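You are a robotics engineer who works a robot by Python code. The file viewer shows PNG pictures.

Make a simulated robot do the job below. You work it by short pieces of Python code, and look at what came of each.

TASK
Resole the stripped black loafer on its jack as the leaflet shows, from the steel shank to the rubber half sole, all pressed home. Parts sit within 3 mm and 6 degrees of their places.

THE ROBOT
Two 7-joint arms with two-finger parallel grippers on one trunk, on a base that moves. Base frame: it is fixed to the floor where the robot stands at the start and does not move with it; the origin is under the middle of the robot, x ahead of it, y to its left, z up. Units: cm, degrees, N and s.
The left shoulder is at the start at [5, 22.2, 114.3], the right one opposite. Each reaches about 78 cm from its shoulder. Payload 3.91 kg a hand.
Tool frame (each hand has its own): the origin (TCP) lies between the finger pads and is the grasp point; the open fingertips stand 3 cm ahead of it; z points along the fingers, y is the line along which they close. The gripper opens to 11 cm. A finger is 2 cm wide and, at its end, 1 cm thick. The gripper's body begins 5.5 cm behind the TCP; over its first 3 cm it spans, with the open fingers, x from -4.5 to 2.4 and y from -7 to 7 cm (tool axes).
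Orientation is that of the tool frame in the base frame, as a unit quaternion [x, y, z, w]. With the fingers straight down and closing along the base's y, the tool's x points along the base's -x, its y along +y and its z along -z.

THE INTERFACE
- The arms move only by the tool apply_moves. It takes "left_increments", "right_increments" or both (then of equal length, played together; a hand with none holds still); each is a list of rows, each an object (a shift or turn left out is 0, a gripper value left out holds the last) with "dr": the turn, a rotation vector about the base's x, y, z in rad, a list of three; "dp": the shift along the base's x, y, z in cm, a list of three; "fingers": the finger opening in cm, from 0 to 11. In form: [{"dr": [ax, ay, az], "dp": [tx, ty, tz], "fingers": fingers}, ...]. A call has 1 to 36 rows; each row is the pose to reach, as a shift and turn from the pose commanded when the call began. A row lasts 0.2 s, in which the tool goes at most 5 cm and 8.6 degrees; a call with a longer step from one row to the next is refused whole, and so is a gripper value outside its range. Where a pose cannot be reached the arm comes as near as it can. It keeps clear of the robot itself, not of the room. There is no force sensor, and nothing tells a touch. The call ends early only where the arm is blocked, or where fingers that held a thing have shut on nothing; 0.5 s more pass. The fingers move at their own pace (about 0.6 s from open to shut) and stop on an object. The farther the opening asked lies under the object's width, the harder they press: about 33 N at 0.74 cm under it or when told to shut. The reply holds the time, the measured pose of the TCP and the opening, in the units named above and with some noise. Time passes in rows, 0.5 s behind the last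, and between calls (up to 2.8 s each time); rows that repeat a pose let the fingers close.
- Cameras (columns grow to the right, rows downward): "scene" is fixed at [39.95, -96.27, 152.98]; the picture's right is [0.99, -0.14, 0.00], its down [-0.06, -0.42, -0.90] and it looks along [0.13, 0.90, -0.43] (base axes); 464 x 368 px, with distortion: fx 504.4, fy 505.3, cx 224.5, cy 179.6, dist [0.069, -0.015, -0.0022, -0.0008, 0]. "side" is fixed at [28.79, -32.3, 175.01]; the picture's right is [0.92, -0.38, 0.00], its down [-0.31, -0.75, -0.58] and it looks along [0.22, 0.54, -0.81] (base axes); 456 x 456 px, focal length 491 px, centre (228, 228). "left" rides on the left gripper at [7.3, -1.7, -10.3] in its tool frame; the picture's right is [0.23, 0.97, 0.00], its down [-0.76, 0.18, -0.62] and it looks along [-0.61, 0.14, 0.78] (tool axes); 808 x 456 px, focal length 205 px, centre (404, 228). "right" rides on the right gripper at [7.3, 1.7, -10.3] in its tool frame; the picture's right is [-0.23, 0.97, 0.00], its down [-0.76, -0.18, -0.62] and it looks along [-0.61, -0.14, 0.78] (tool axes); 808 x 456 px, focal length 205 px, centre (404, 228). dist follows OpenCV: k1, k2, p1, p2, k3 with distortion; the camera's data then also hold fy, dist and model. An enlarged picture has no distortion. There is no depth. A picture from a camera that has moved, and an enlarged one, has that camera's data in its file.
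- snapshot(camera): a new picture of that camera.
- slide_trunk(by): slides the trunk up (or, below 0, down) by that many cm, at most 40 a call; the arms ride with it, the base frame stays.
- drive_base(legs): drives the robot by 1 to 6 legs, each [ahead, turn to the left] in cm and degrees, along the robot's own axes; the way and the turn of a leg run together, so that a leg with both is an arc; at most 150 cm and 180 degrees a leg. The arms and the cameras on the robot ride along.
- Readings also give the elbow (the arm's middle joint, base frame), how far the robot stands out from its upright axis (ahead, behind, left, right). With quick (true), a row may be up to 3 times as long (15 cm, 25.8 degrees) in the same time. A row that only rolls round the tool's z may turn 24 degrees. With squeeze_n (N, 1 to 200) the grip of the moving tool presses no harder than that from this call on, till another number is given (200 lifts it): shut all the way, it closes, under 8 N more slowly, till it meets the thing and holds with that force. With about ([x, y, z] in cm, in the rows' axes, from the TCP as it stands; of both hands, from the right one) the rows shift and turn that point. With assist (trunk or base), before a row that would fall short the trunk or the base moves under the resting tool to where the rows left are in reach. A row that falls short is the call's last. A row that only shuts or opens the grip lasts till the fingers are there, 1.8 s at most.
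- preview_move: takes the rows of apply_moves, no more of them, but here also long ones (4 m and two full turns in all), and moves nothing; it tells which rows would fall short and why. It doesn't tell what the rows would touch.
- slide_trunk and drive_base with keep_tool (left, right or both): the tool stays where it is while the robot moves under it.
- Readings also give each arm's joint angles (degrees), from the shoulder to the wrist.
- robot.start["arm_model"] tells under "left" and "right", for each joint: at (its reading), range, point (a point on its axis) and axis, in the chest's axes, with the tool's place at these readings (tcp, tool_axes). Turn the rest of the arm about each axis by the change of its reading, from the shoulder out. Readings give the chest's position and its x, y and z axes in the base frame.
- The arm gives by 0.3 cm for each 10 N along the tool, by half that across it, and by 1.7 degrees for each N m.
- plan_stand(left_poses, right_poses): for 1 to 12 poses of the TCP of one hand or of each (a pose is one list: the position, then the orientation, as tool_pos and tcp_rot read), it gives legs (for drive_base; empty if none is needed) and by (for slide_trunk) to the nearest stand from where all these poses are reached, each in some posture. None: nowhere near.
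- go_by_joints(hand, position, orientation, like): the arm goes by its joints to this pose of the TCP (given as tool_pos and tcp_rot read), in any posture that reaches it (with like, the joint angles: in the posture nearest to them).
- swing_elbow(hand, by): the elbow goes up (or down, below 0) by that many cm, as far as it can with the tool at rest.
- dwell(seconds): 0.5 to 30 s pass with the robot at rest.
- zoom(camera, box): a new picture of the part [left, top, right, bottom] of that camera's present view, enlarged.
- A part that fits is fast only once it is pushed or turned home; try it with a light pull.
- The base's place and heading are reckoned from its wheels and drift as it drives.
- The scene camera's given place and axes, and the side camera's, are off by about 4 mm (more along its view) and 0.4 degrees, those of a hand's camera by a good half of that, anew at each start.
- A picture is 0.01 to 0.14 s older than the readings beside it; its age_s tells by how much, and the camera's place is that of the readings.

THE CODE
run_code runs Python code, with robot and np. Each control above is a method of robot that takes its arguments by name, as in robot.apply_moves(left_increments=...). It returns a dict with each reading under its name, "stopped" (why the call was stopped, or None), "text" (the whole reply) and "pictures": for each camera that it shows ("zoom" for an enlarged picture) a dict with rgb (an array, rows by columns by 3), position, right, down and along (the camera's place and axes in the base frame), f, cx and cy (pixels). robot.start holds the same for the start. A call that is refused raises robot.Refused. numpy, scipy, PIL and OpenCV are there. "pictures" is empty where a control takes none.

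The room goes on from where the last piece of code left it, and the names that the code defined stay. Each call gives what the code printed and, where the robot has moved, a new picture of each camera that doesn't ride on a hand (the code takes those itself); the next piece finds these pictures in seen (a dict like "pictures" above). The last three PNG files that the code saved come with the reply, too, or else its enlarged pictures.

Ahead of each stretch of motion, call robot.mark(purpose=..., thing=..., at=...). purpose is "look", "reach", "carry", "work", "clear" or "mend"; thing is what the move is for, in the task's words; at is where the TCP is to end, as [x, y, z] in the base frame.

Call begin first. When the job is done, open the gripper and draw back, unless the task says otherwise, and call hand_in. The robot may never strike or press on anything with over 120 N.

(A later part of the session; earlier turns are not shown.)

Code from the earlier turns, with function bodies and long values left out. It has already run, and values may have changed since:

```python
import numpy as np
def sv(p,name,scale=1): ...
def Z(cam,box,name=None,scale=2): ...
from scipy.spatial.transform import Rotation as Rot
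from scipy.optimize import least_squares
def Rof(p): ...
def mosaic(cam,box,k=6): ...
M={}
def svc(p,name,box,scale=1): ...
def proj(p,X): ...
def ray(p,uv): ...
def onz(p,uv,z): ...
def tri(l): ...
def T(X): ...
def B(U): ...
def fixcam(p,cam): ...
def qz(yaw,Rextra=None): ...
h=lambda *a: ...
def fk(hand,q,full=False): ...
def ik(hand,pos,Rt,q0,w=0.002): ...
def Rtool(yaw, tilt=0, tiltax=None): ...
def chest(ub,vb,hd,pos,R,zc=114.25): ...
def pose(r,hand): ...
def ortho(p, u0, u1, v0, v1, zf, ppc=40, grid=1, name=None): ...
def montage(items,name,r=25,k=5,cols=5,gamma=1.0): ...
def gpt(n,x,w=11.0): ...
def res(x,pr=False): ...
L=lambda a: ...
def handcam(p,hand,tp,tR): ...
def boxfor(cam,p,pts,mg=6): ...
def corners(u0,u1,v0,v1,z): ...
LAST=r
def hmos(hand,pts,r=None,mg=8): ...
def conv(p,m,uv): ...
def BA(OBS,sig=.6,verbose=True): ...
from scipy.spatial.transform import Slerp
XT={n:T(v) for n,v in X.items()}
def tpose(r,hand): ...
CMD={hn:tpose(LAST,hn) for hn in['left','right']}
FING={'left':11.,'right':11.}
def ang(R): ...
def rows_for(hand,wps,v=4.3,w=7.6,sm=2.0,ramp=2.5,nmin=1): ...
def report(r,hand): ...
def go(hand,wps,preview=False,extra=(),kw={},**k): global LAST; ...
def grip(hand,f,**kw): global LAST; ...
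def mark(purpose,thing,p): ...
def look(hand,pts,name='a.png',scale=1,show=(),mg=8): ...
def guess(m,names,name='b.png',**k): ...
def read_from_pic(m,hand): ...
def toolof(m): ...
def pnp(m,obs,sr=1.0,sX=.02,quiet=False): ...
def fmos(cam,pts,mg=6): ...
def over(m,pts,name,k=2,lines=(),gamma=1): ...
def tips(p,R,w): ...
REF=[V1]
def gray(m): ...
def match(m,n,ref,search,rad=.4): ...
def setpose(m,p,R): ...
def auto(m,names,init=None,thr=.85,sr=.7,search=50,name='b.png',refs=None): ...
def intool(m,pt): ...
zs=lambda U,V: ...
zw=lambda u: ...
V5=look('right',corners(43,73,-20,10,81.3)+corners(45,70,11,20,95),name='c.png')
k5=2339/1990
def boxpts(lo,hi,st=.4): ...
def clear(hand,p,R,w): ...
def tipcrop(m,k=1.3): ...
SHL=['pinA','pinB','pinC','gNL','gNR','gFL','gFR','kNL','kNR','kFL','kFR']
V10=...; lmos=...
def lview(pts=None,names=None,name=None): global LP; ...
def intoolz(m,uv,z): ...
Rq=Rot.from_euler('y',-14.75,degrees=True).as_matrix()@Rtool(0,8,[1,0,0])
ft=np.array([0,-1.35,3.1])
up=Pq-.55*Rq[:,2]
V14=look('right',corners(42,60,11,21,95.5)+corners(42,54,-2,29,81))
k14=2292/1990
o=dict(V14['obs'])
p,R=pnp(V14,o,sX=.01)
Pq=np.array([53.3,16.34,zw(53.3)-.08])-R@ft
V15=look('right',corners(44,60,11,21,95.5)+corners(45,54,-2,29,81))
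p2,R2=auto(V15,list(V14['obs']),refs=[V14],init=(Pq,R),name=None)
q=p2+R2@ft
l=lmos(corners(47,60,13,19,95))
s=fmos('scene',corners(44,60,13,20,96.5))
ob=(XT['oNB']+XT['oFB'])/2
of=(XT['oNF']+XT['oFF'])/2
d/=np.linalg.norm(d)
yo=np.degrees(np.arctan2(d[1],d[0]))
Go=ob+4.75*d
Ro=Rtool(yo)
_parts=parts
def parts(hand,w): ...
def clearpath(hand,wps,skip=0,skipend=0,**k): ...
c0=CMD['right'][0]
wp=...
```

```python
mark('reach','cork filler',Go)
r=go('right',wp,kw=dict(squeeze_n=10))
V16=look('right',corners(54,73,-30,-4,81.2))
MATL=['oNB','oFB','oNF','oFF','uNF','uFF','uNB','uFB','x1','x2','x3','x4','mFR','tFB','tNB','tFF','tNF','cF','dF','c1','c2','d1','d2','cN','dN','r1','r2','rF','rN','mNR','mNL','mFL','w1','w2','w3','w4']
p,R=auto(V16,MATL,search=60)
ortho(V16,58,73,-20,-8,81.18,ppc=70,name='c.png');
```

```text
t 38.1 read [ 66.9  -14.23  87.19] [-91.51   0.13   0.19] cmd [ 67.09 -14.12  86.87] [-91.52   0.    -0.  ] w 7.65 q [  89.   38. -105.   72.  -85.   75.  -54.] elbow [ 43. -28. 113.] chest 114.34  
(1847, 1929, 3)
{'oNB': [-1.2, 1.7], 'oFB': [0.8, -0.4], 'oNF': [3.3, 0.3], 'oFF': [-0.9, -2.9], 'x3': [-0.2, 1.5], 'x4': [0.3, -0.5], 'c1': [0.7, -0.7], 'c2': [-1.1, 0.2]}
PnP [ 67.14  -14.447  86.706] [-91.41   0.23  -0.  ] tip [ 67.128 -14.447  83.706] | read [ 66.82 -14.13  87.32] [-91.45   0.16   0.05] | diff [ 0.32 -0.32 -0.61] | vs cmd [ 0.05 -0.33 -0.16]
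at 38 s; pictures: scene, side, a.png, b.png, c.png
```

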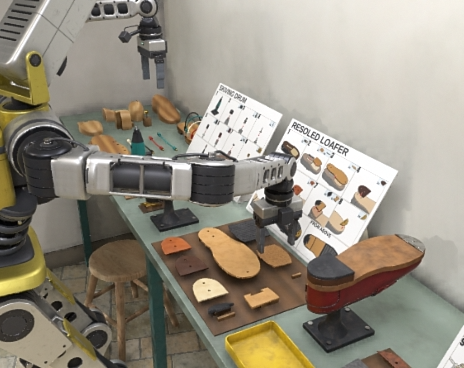

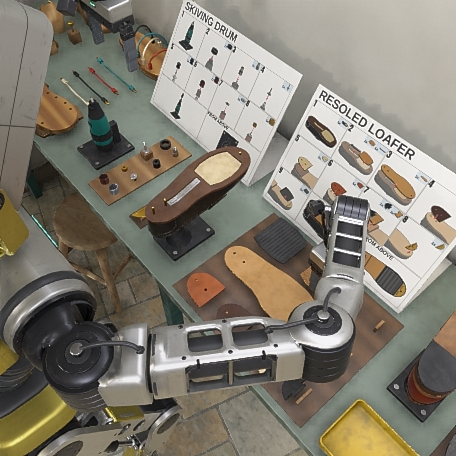

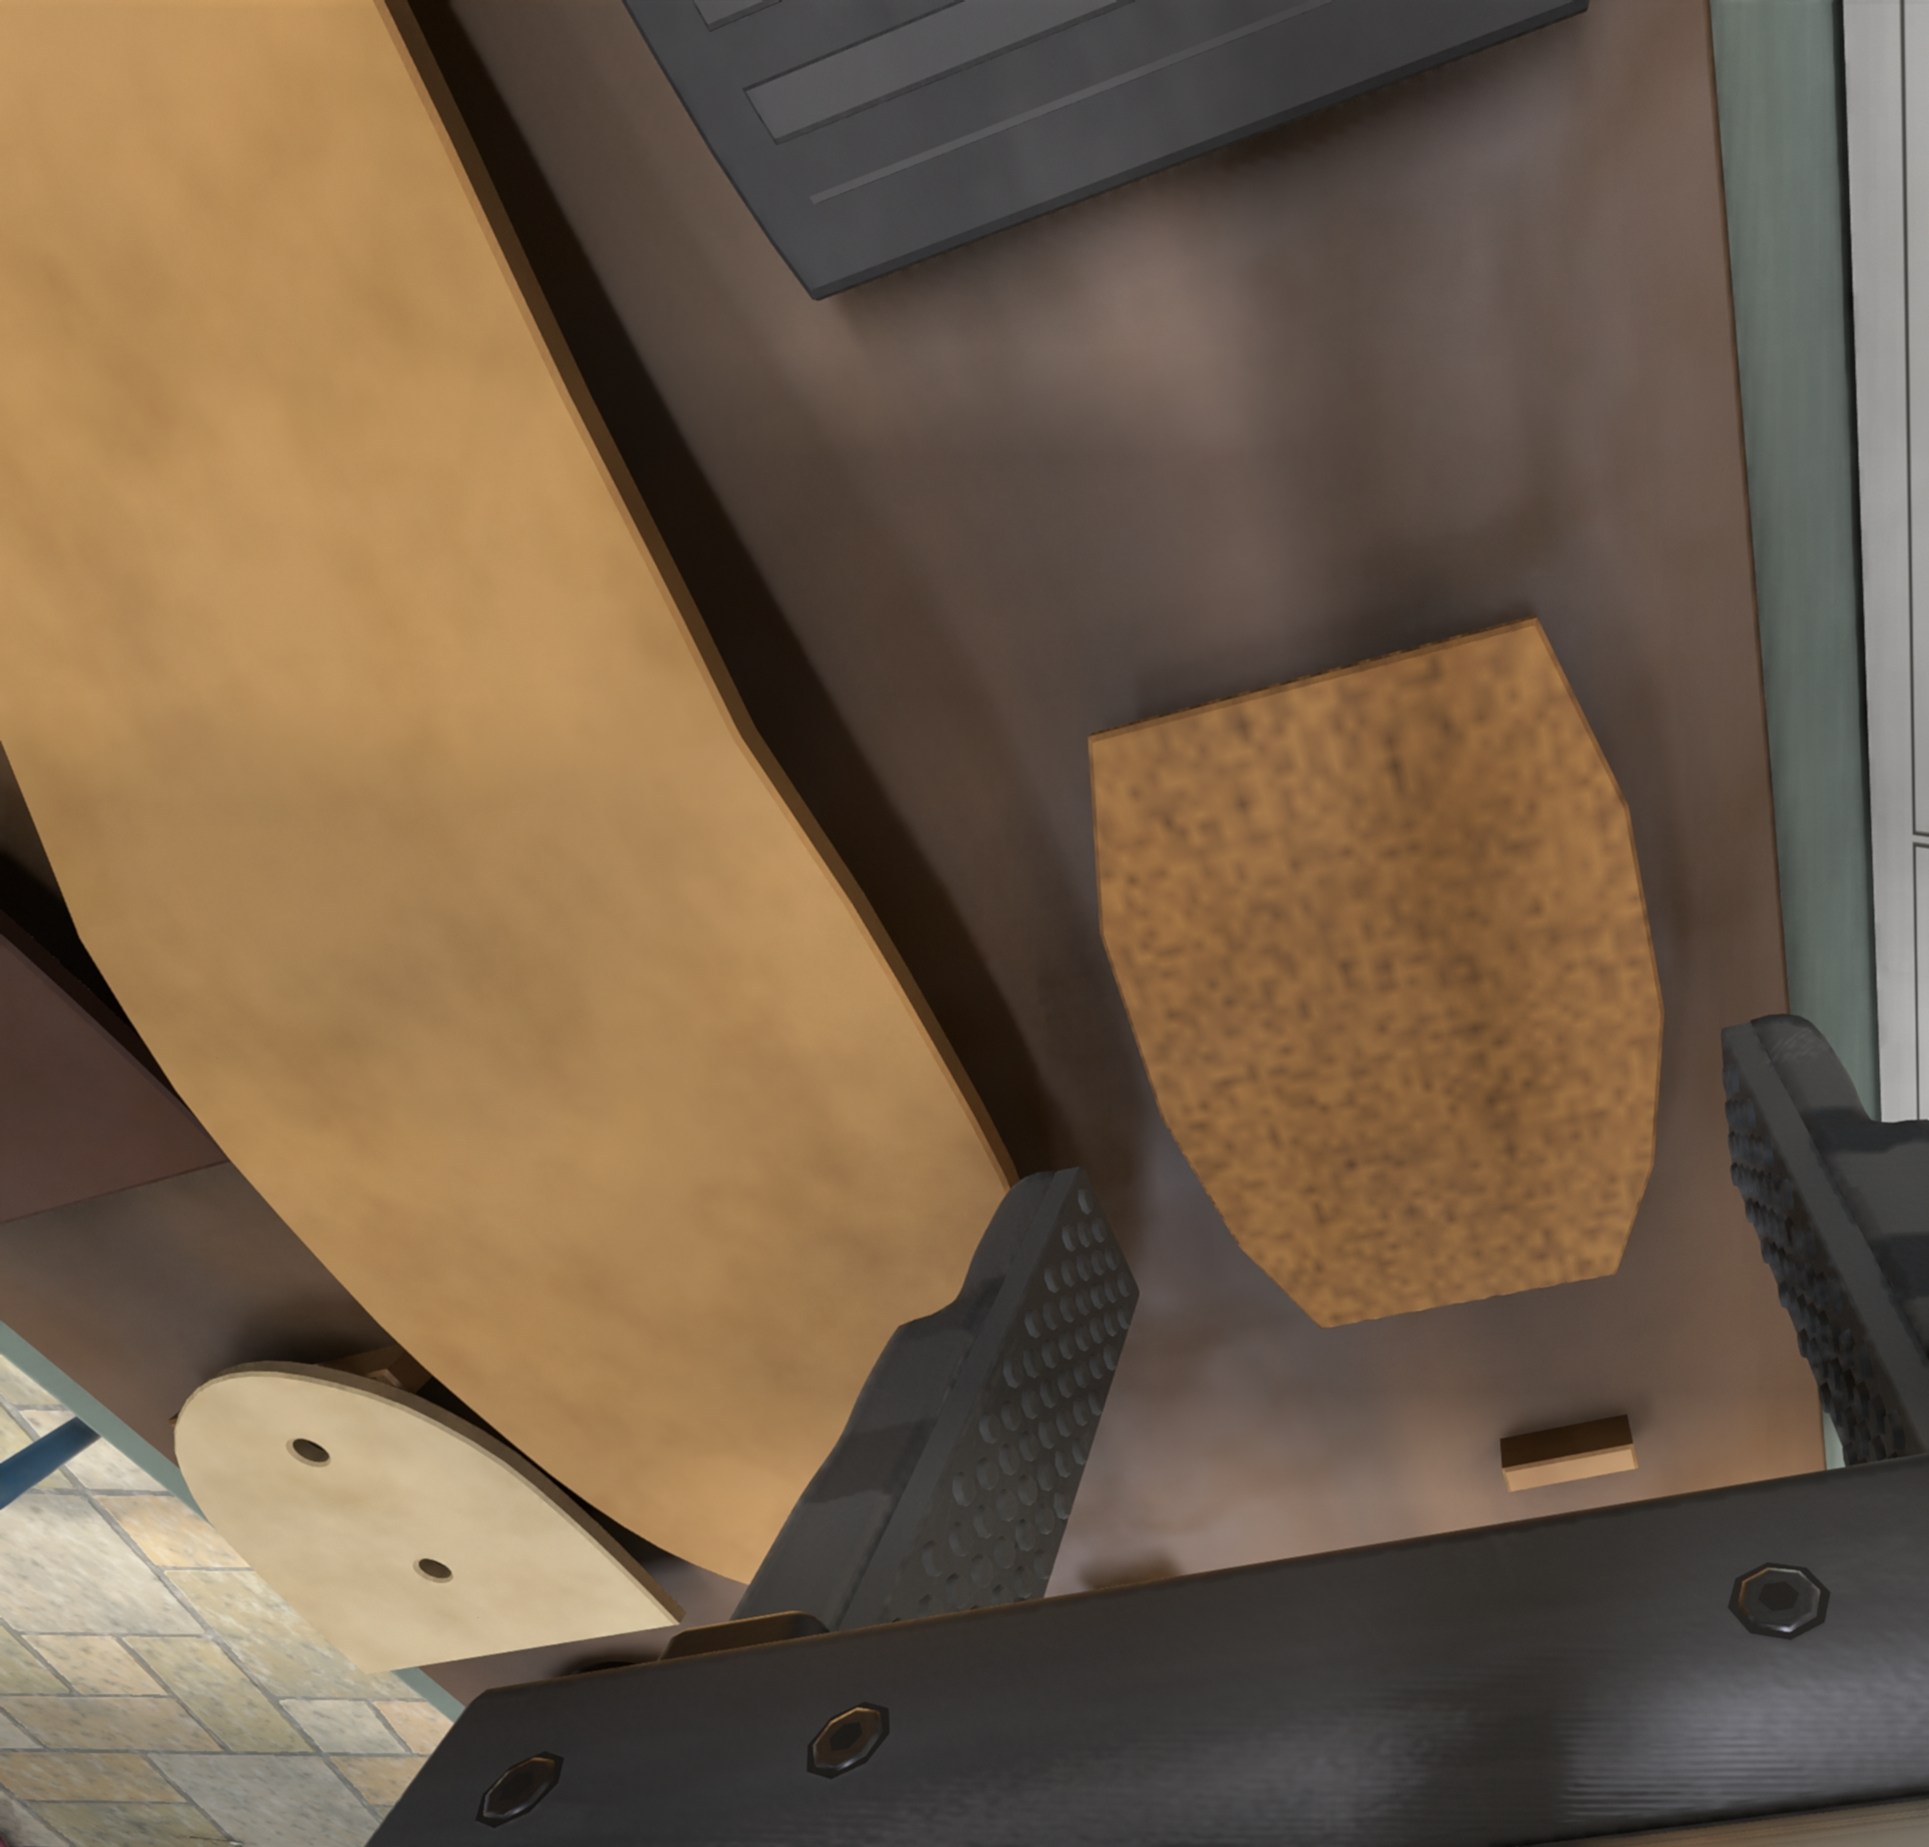

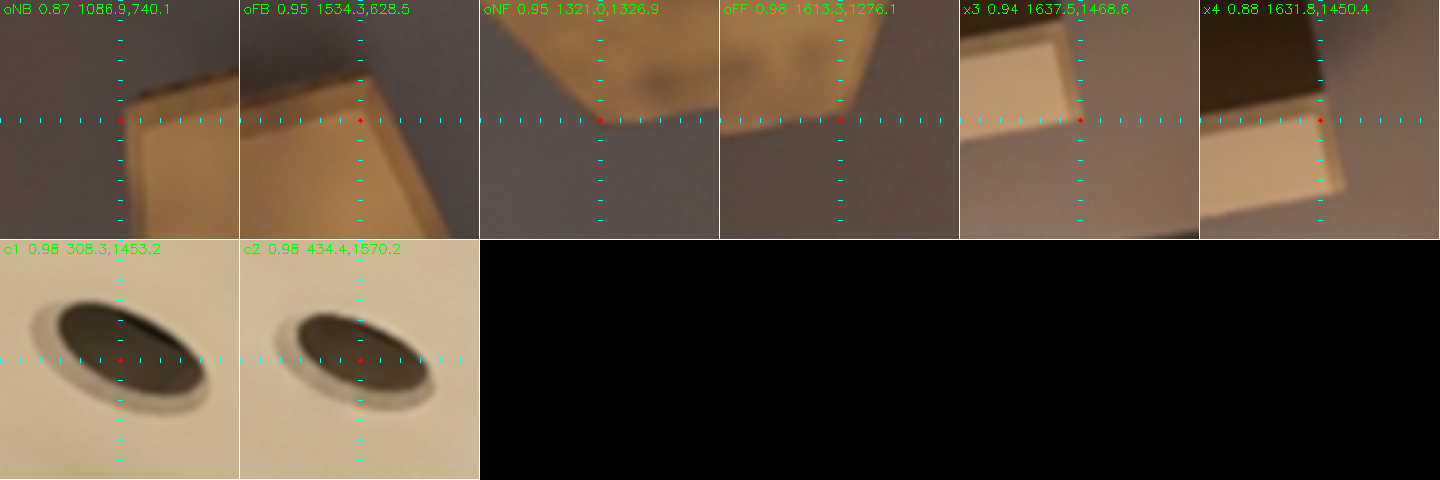

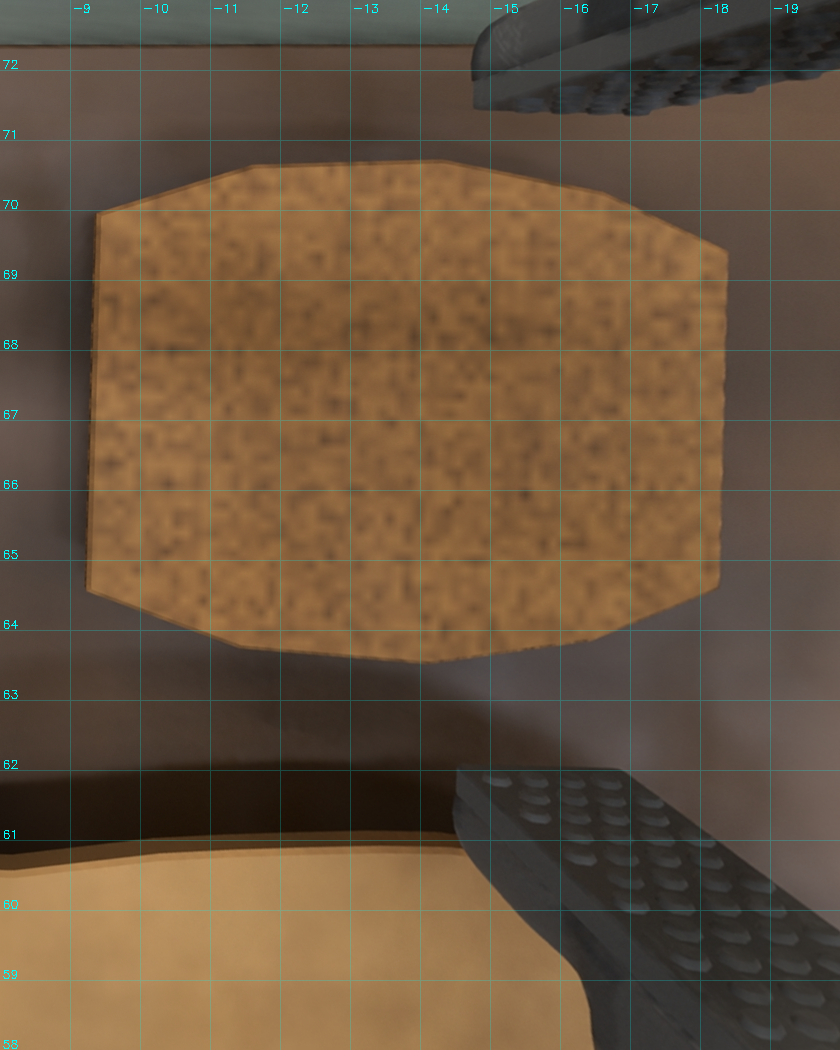

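```python
o=dict(V16['obs']);o['uNF']=(816,294);o['dF']=None;o.pop('dF');o['cF']=(678,1623);o['x1']=(1503,1470)
p,R=pnp(V16,o);REF.append(V16);CMD['right']=(p,R)
cv_=[(1088,737),(1102,937),(1168,1130),(1240,1249),(1322,1328),(1616,1273),(1653,1167),(1663,1012),(1629,808),(1537,618)]
CK=np.array([T(onz(V16,uv,81.15)) for uv in cv_]);print(CK.round(2))
Go=np.r_[(CK[2]+CK[7])[:2]/2+[0,.1],83.87];print(Go)
r=go('right',[(Go,Ro)],v=1.2)
V17=look('right',corners(50,73,-26,-4,81.2),name=None)
p,R=auto(V17,list(o),refs=[V16],name=None)
if abs(p[2]-83.87)<.08 and abs(p[0]-Go[0])<.2:
    r=grip('right',0,squeeze_n=7)
    V18=look('right',corners(50,73,-26,-4,81.2))
    p,R=auto(V18,[n for n in o if n[0]!='o'],refs=[V16],name=None,init=(p,R))
    s=fmos('scene',corners(62,72,-19,-9,81.5));over(s,tips(p,R,7.3),'b.png',3,gamma=.7)
```

```text
{'oNB': [-5.5, 2.4], 'oFB': [-0.8, -0.9], 'oNF': [2.2, 1.4], 'oFF': [-1.2, -1.7], 'x3': [-0.3, 1.7], 'x4': [0.2, -0.2], 'c1': [-0.3, 0.1], 'c2': [-1.1, 0.2], 'uNF': [2.8, -0.6], 'cF': [1.1, -1.7], 'x1': [1.2, -0.1]}
PnP [ 67.11  -14.46   86.791] [-91.33   0.07   0.37] tip [ 67.106 -14.441  83.791] | read [ 66.82 -14.13  87.32] [-91.45   0.16   0.05] | diff [ 0.29 -0.33 -0.53] | vs cmd [ 0.02 -0.34 -0.08]
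[[ 64.49  -9.23  81.15]
 [ 63.69 -11.49  81.15]
 [ 63.48 -14.32  81.15]
 [ 63.8  -16.52  81.15]
 [ 64.58 -18.29  81.15]
 [ 69.41 -18.43  81.15]
 [ 70.24 -16.69  81.15]
 [ 70.7  -14.35  81.15]
 [ 70.64 -11.64  81.15]
 [ 69.94  -9.38  81.15]]
[ 67.08873489 -14.23796727  83.87      ]
t 39.4 read [ 66.65 -13.87  84.21] [-91.51   0.02  -0.57] cmd [ 67.09 -14.24  83.87] [-91.52   0.    -0.  ] w 7.65 q [  87.   36. -108.   70.  -86.   71.  -54.] elbow [ 43. -27. 113.] chest 114.37  
(1898, 2541, 3)
{'oNB': [0.4, -0.0], 'oFB': [-0.1, -0.2], 'oNF': [0.6, 0.7], 'oFF': [-0.6, -0.4], 'c1': [-0.1, -0.1], 'c2': [0.0, -0.1], 'uNF': [-0.3, 0.1]}
PnP [ 67.042 -14.09   83.84 ] [-91.43  -0.21  -0.3 ] tip [ 67.053 -14.105  80.84 ] | read [ 66.72 -13.72  84.37] [-91.35  -0.16  -0.58] | diff [ 0.32 -0.37 -0.53] | vs cmd [-0.05  0.15 -0.03]
t 40.2 read [ 66.65 -13.87  84.21] [-91.35   0.02  -0.57] cmd [ 67.09 -14.24  83.87] [-91.52   0.    -0.  ] w 7.14 q [  87.   36. -108.   70.  -86.   71.  -54.] elbow [ 43. -27. 113.] chest 114.37  
(1897, 2547, 3)
{'c1': [-0.0, 0.0], 'c2': [0.0, -0.0], 'uNF': [0.0, -0.0]}
PnP [ 67.048 -14.081  83.803] [-91.38  -0.24  -0.32] tip [ 67.061 -14.098  80.803] | read [ 66.71 -13.72  84.37] [-91.33  -0.18  -0.58] | diff [ 0.33 -0.36 -0.57] | vs cmd [-0.04  0.16 -0.07]
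at 40 s; pictures: scene, side, a.png, b.png
```

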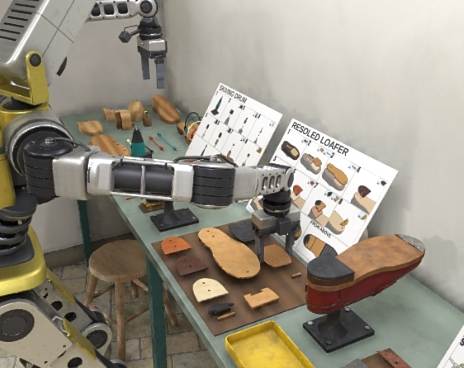

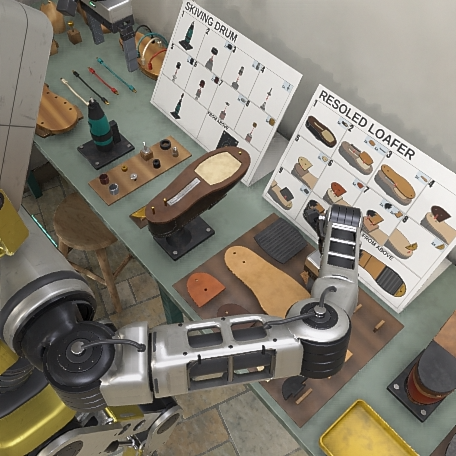

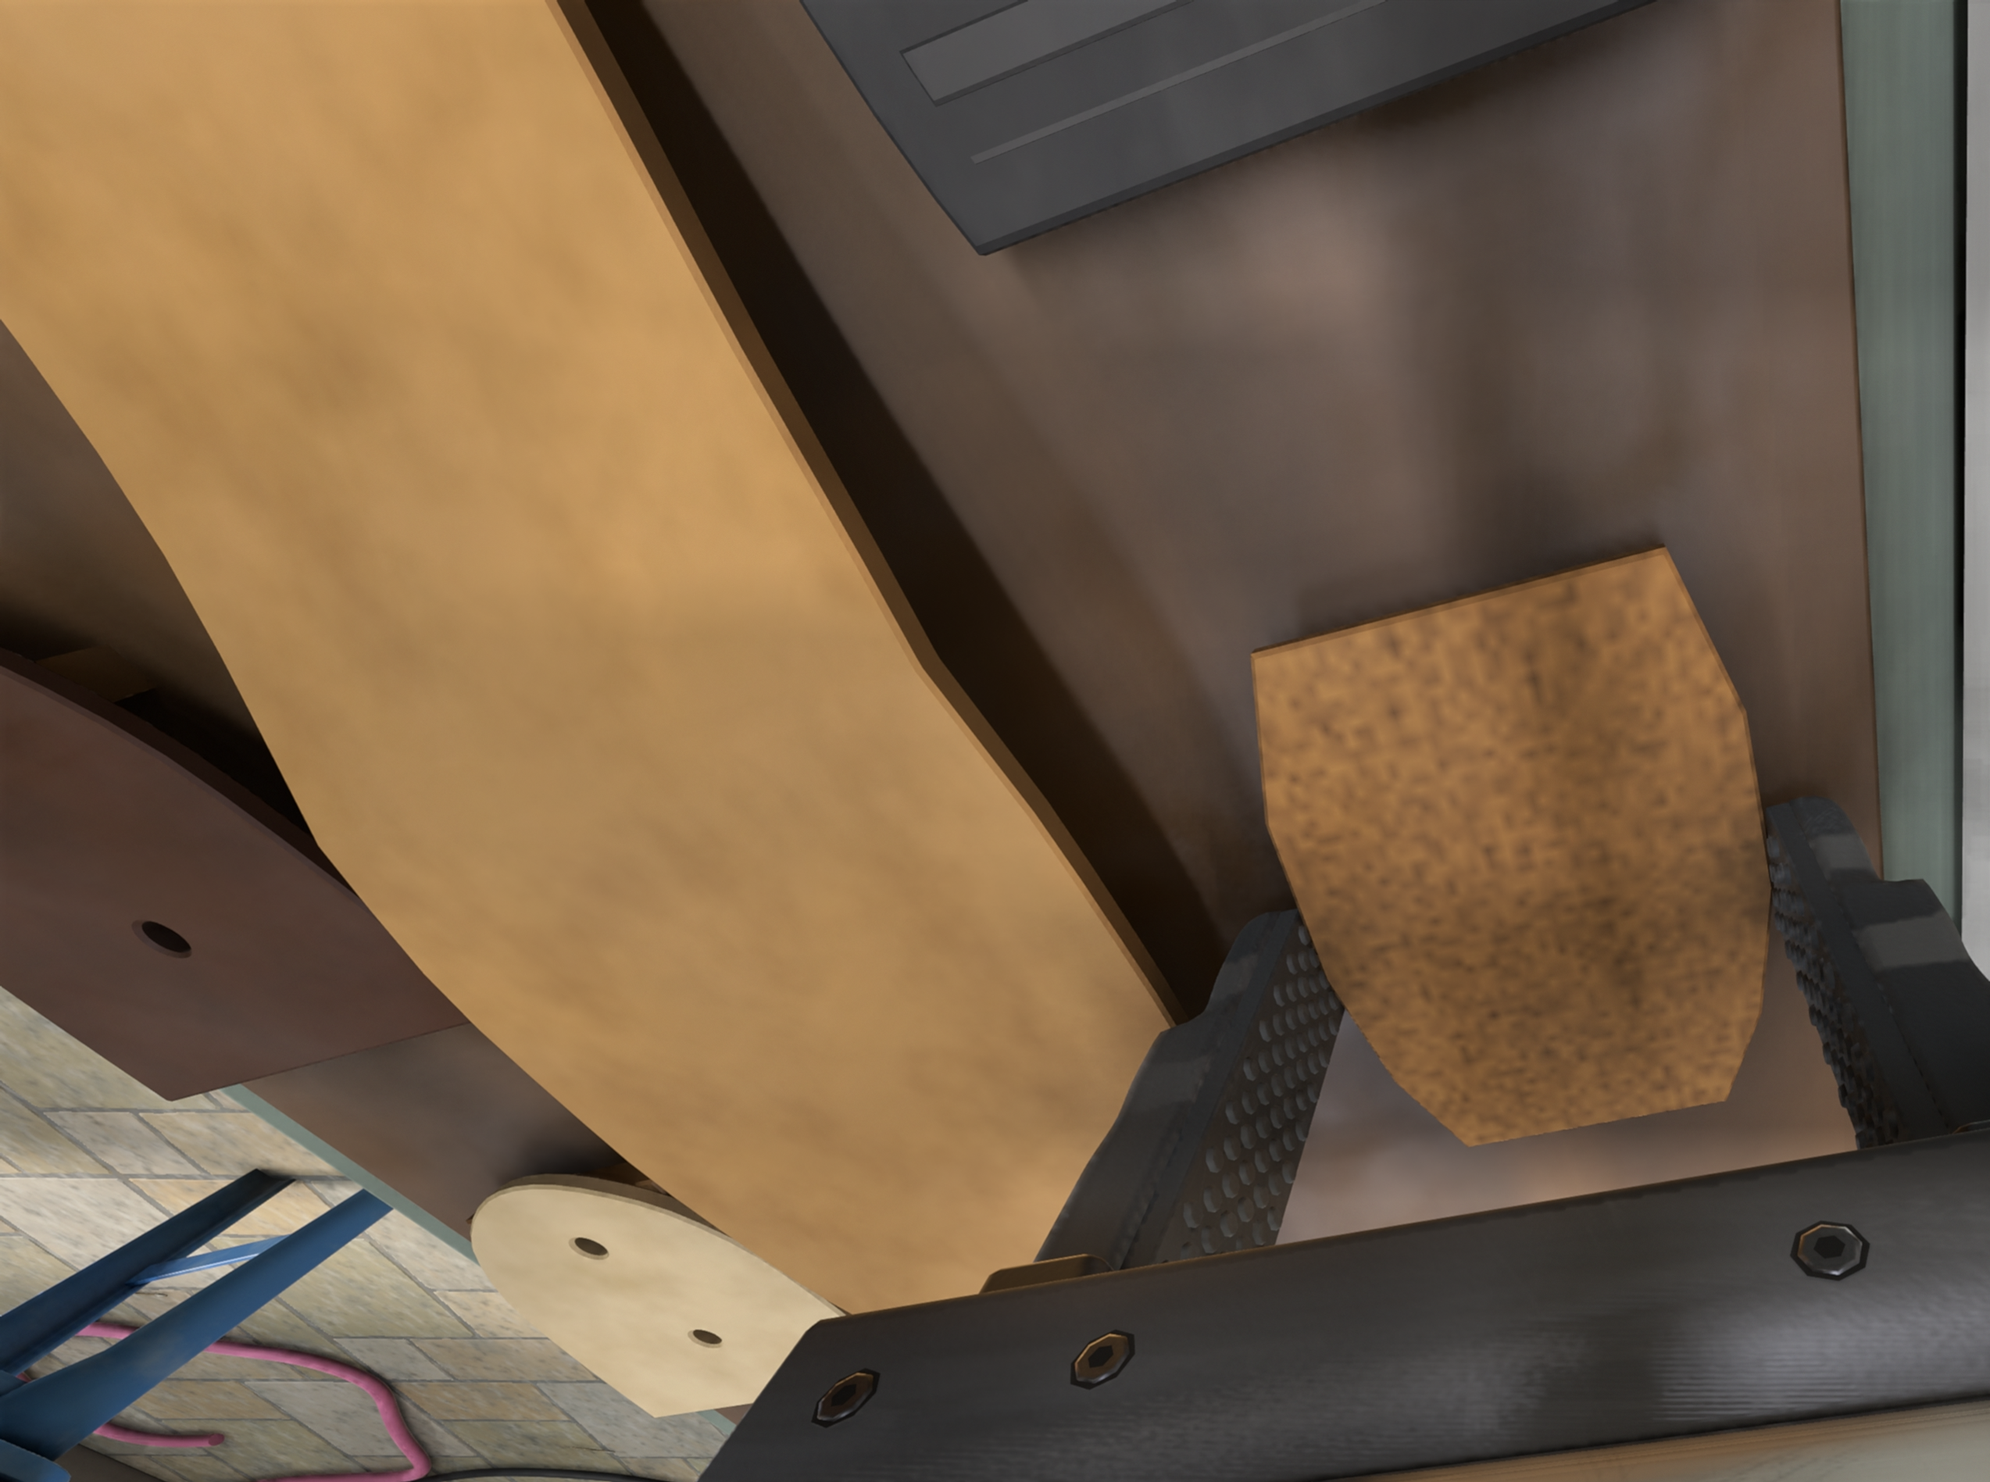

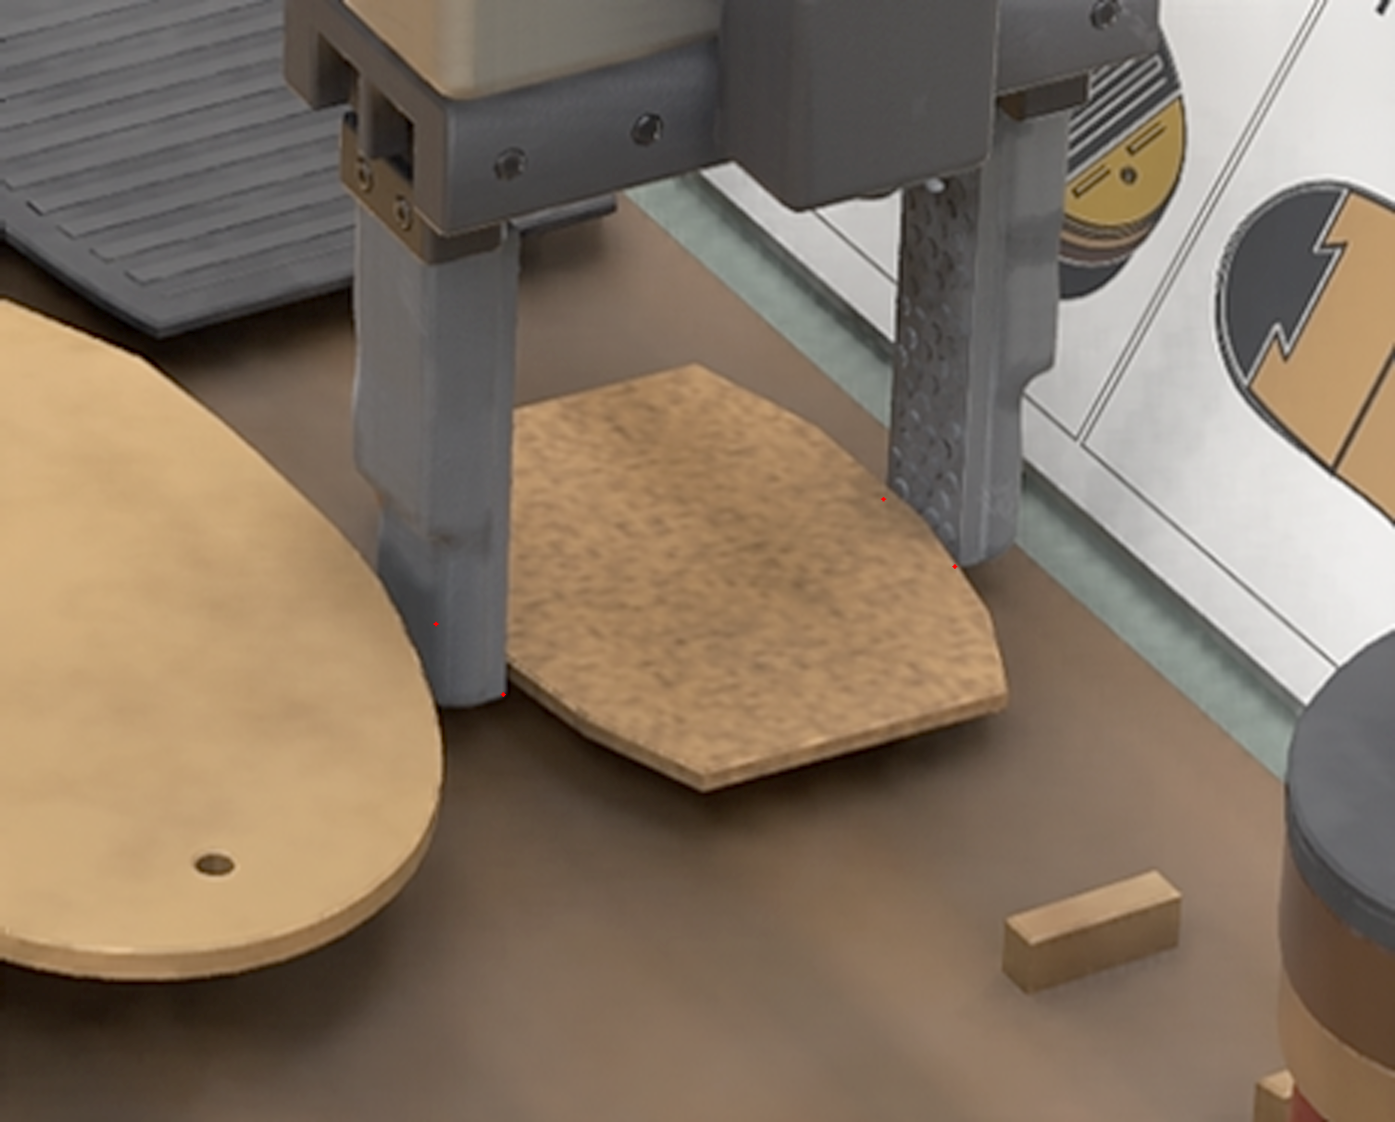

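```python
k18=2547/1990
cv_=[(1251,653),(1266,825),(1329,985),(1398,1082),(1471,1146),(1727,1100),(1761,1015),(1771,887),(1746,713),(1665,547)]
CKt=np.array([intoolz(V18,np.array(uv)*k18,2.67) for uv in cv_]);print(CKt.round(2))
kv=[(1562,705),(1555,828),(1581,922),(1624,988),(1685,1031),(1917,932),(1957,846),(1981,745),(1973,607),(1918,510)]
KV=np.array([T(onz(V5,np.array(uv)*k5,96.08)) for uv in kv]);print(KV.round(2))
kv=[(602,586),(601,692),(634,811),(684,914),(742,993),(947,1034),(968,975),(968,888),(940,772),(884,658)]
KV2=np.array([T(onz(M['left3'],np.array(uv),96.08)) for uv in kv]);print(KV2.round(2))
def fit2(tp,wp_):
    # tool-frame points onto bench points, tool upright: gives u, v, yaw
    f=lambda x:((np.asarray(tp)@Rtool(x[2]).T)[:,:2]+x[:2]-np.asarray(wp_)[:,:2]).ravel()
    r=min([least_squares(f,[55,16,y]) for y in(0,90,-90)],key=lambda r:r.cost);return r.x,r.fun.reshape(-1,2)
x,e=fit2(CKt,(KV+KV2)/2);print(x,e.round(2).T)
Pc=np.r_[x[:2],96.08+3.11];Rc=Rtool(x[2])
wp=[(Go+[0,0,6],),([65,-7,97],Rtool(-62)),([63,4,103.5],Rtool(-20)),(Pc+[-.2,-1.5,4],Rc),(Pc+[0,0,1.4],Rc)]
c=clearpath('right',wp,v=3.8,w=7.3);r=go('right',wp,preview=True,v=3.8,w=7.3)
```

```text
[[ 4.8  -2.72  2.67]
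 [ 2.53 -3.51  2.67]
 [-0.3  -3.64  2.67]
 [-2.52 -3.21  2.67]
 [-4.3  -2.38  2.67]
 [-4.27  2.43  2.67]
 [-2.53  3.21  2.67]
 [-0.17  3.59  2.67]
 [ 2.54  3.5   2.67]
 [ 4.78  2.74  2.67]]
[[57.96 13.29 96.08]
 [60.26 12.52 96.08]
 [62.73 12.38 96.08]
 [65.09 12.74 96.08]
 [67.28 13.67 96.08]
 [67.3  18.64 96.08]
 [65.31 19.44 96.08]
 [63.06 19.85 96.08]
 [60.13 19.7  96.08]
 [57.97 18.91 96.08]]
[[57.91 13.27 96.08]
 [60.2  12.52 96.08]
 [62.85 12.37 96.08]
 [65.26 12.76 96.08]
 [67.16 13.58 96.08]
 [67.08 18.59 96.08]
 [65.21 19.42 96.08]
 [62.84 19.82 96.08]
 [60.14 19.66 96.08]
 [57.91 18.9  96.08]]
[62.73859392 16.10004418 -0.27574957] [[-0.01 -0.04  0.24  0.07 -0.19 -0.17  0.02 -0.03  0.08  0.03]
 [ 0.12  0.08  0.08  0.13  0.08 -0.1  -0.13 -0.15 -0.07 -0.04]]
{'body': 9.87, 'blk': 9.85, 'cam': 13.86, 'carr': 8.83, 'wrist': 18.81} fingers [24.2 24.2 23.8 22.8 20.6 18.2 15.9 13.5 11.2  8.9  7.   5.5  4.6  4.2  4.1  3.3  2.   1.4]
18 every row is in reach
at 40 s; pictures: scene, side
```

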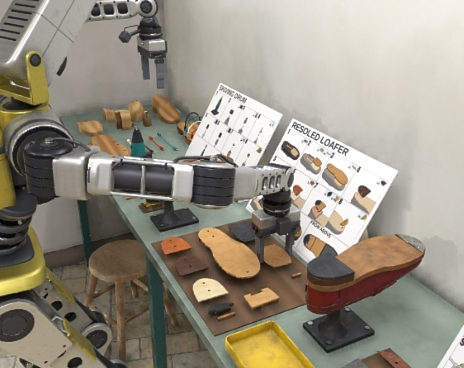

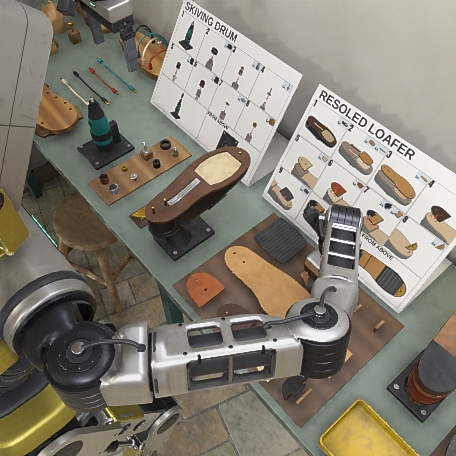

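```python
mark('carry','cork filler',Pc)
r=go('right',wp,v=3.8,w=7.3)
V19=look('right',corners(53,71,10,22,96)+corners(56,73,-8,8,81))
REF.append(V15)
p,R=auto(V19,SHL+['uNB','uNF','uFB','uFF','mFL','rF','eF','eH'],search=60,name=None)
print(p,ang(R))
l=lview();over(l,[p+R@v for v in CKt],'b.png',1)
s=fmos('scene',corners(55,70,13,20,96.5));over(s,[p+R@v for v in CKt],'c.png',3,gamma=.7);
```

```text
t 44.2 read [ 62.17  16.52 100.83] [-0.04 -0.45 -0.07] cmd [ 62.74  16.1  100.59] [-0.28  0.   -0.  ] w 7.14 q [ 100.   -3.  -94.   59.  -80.   91. -118.] elbow [ 47.  -8. 119.] chest 114.35  
(1641, 1620, 3)
{'kNL': [0.2, 0.0], 'uNF': [1.7, -0.9], 'uFF': [-1.0, 0.2], 'rF': [-0.4, 0.4]}
PnP [ 62.177  15.776 101.06 ] [ 0.22 -1.03  1.69] tip [62.232 15.864 98.062] | read [ 62.28  16.61 101.09] [-0.02 -0.46  0.01] | diff [-0.1  -0.83 -0.03] | vs cmd [-0.56 -0.32  0.47]
[ 62.17744608  15.77554874 101.05985592] [ 0.22 -1.03  1.69]
{'kFL': [0.1, 0.2], 'eH': [-0.1, -0.3], 'eN': [-0.0, -0.0], 'eF': [-0.0, -0.3], 'bNL': [0.2, 0.6], 'uNF': [-0.1, -0.1]}
PnP [ 56.046  40.117 116.851] [ 0.8   0.01 -0.07] tip [ 56.045  40.113 113.851] | read [ 55.7   40.13 117.17] [ 1.01 -0.03  0.01] | diff [ 0.35 -0.01 -0.32] | vs cmd [ 0.32  0.02 -0.34]
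at 44 s; pictures: scene, side, a.png, b.png, c.png
```

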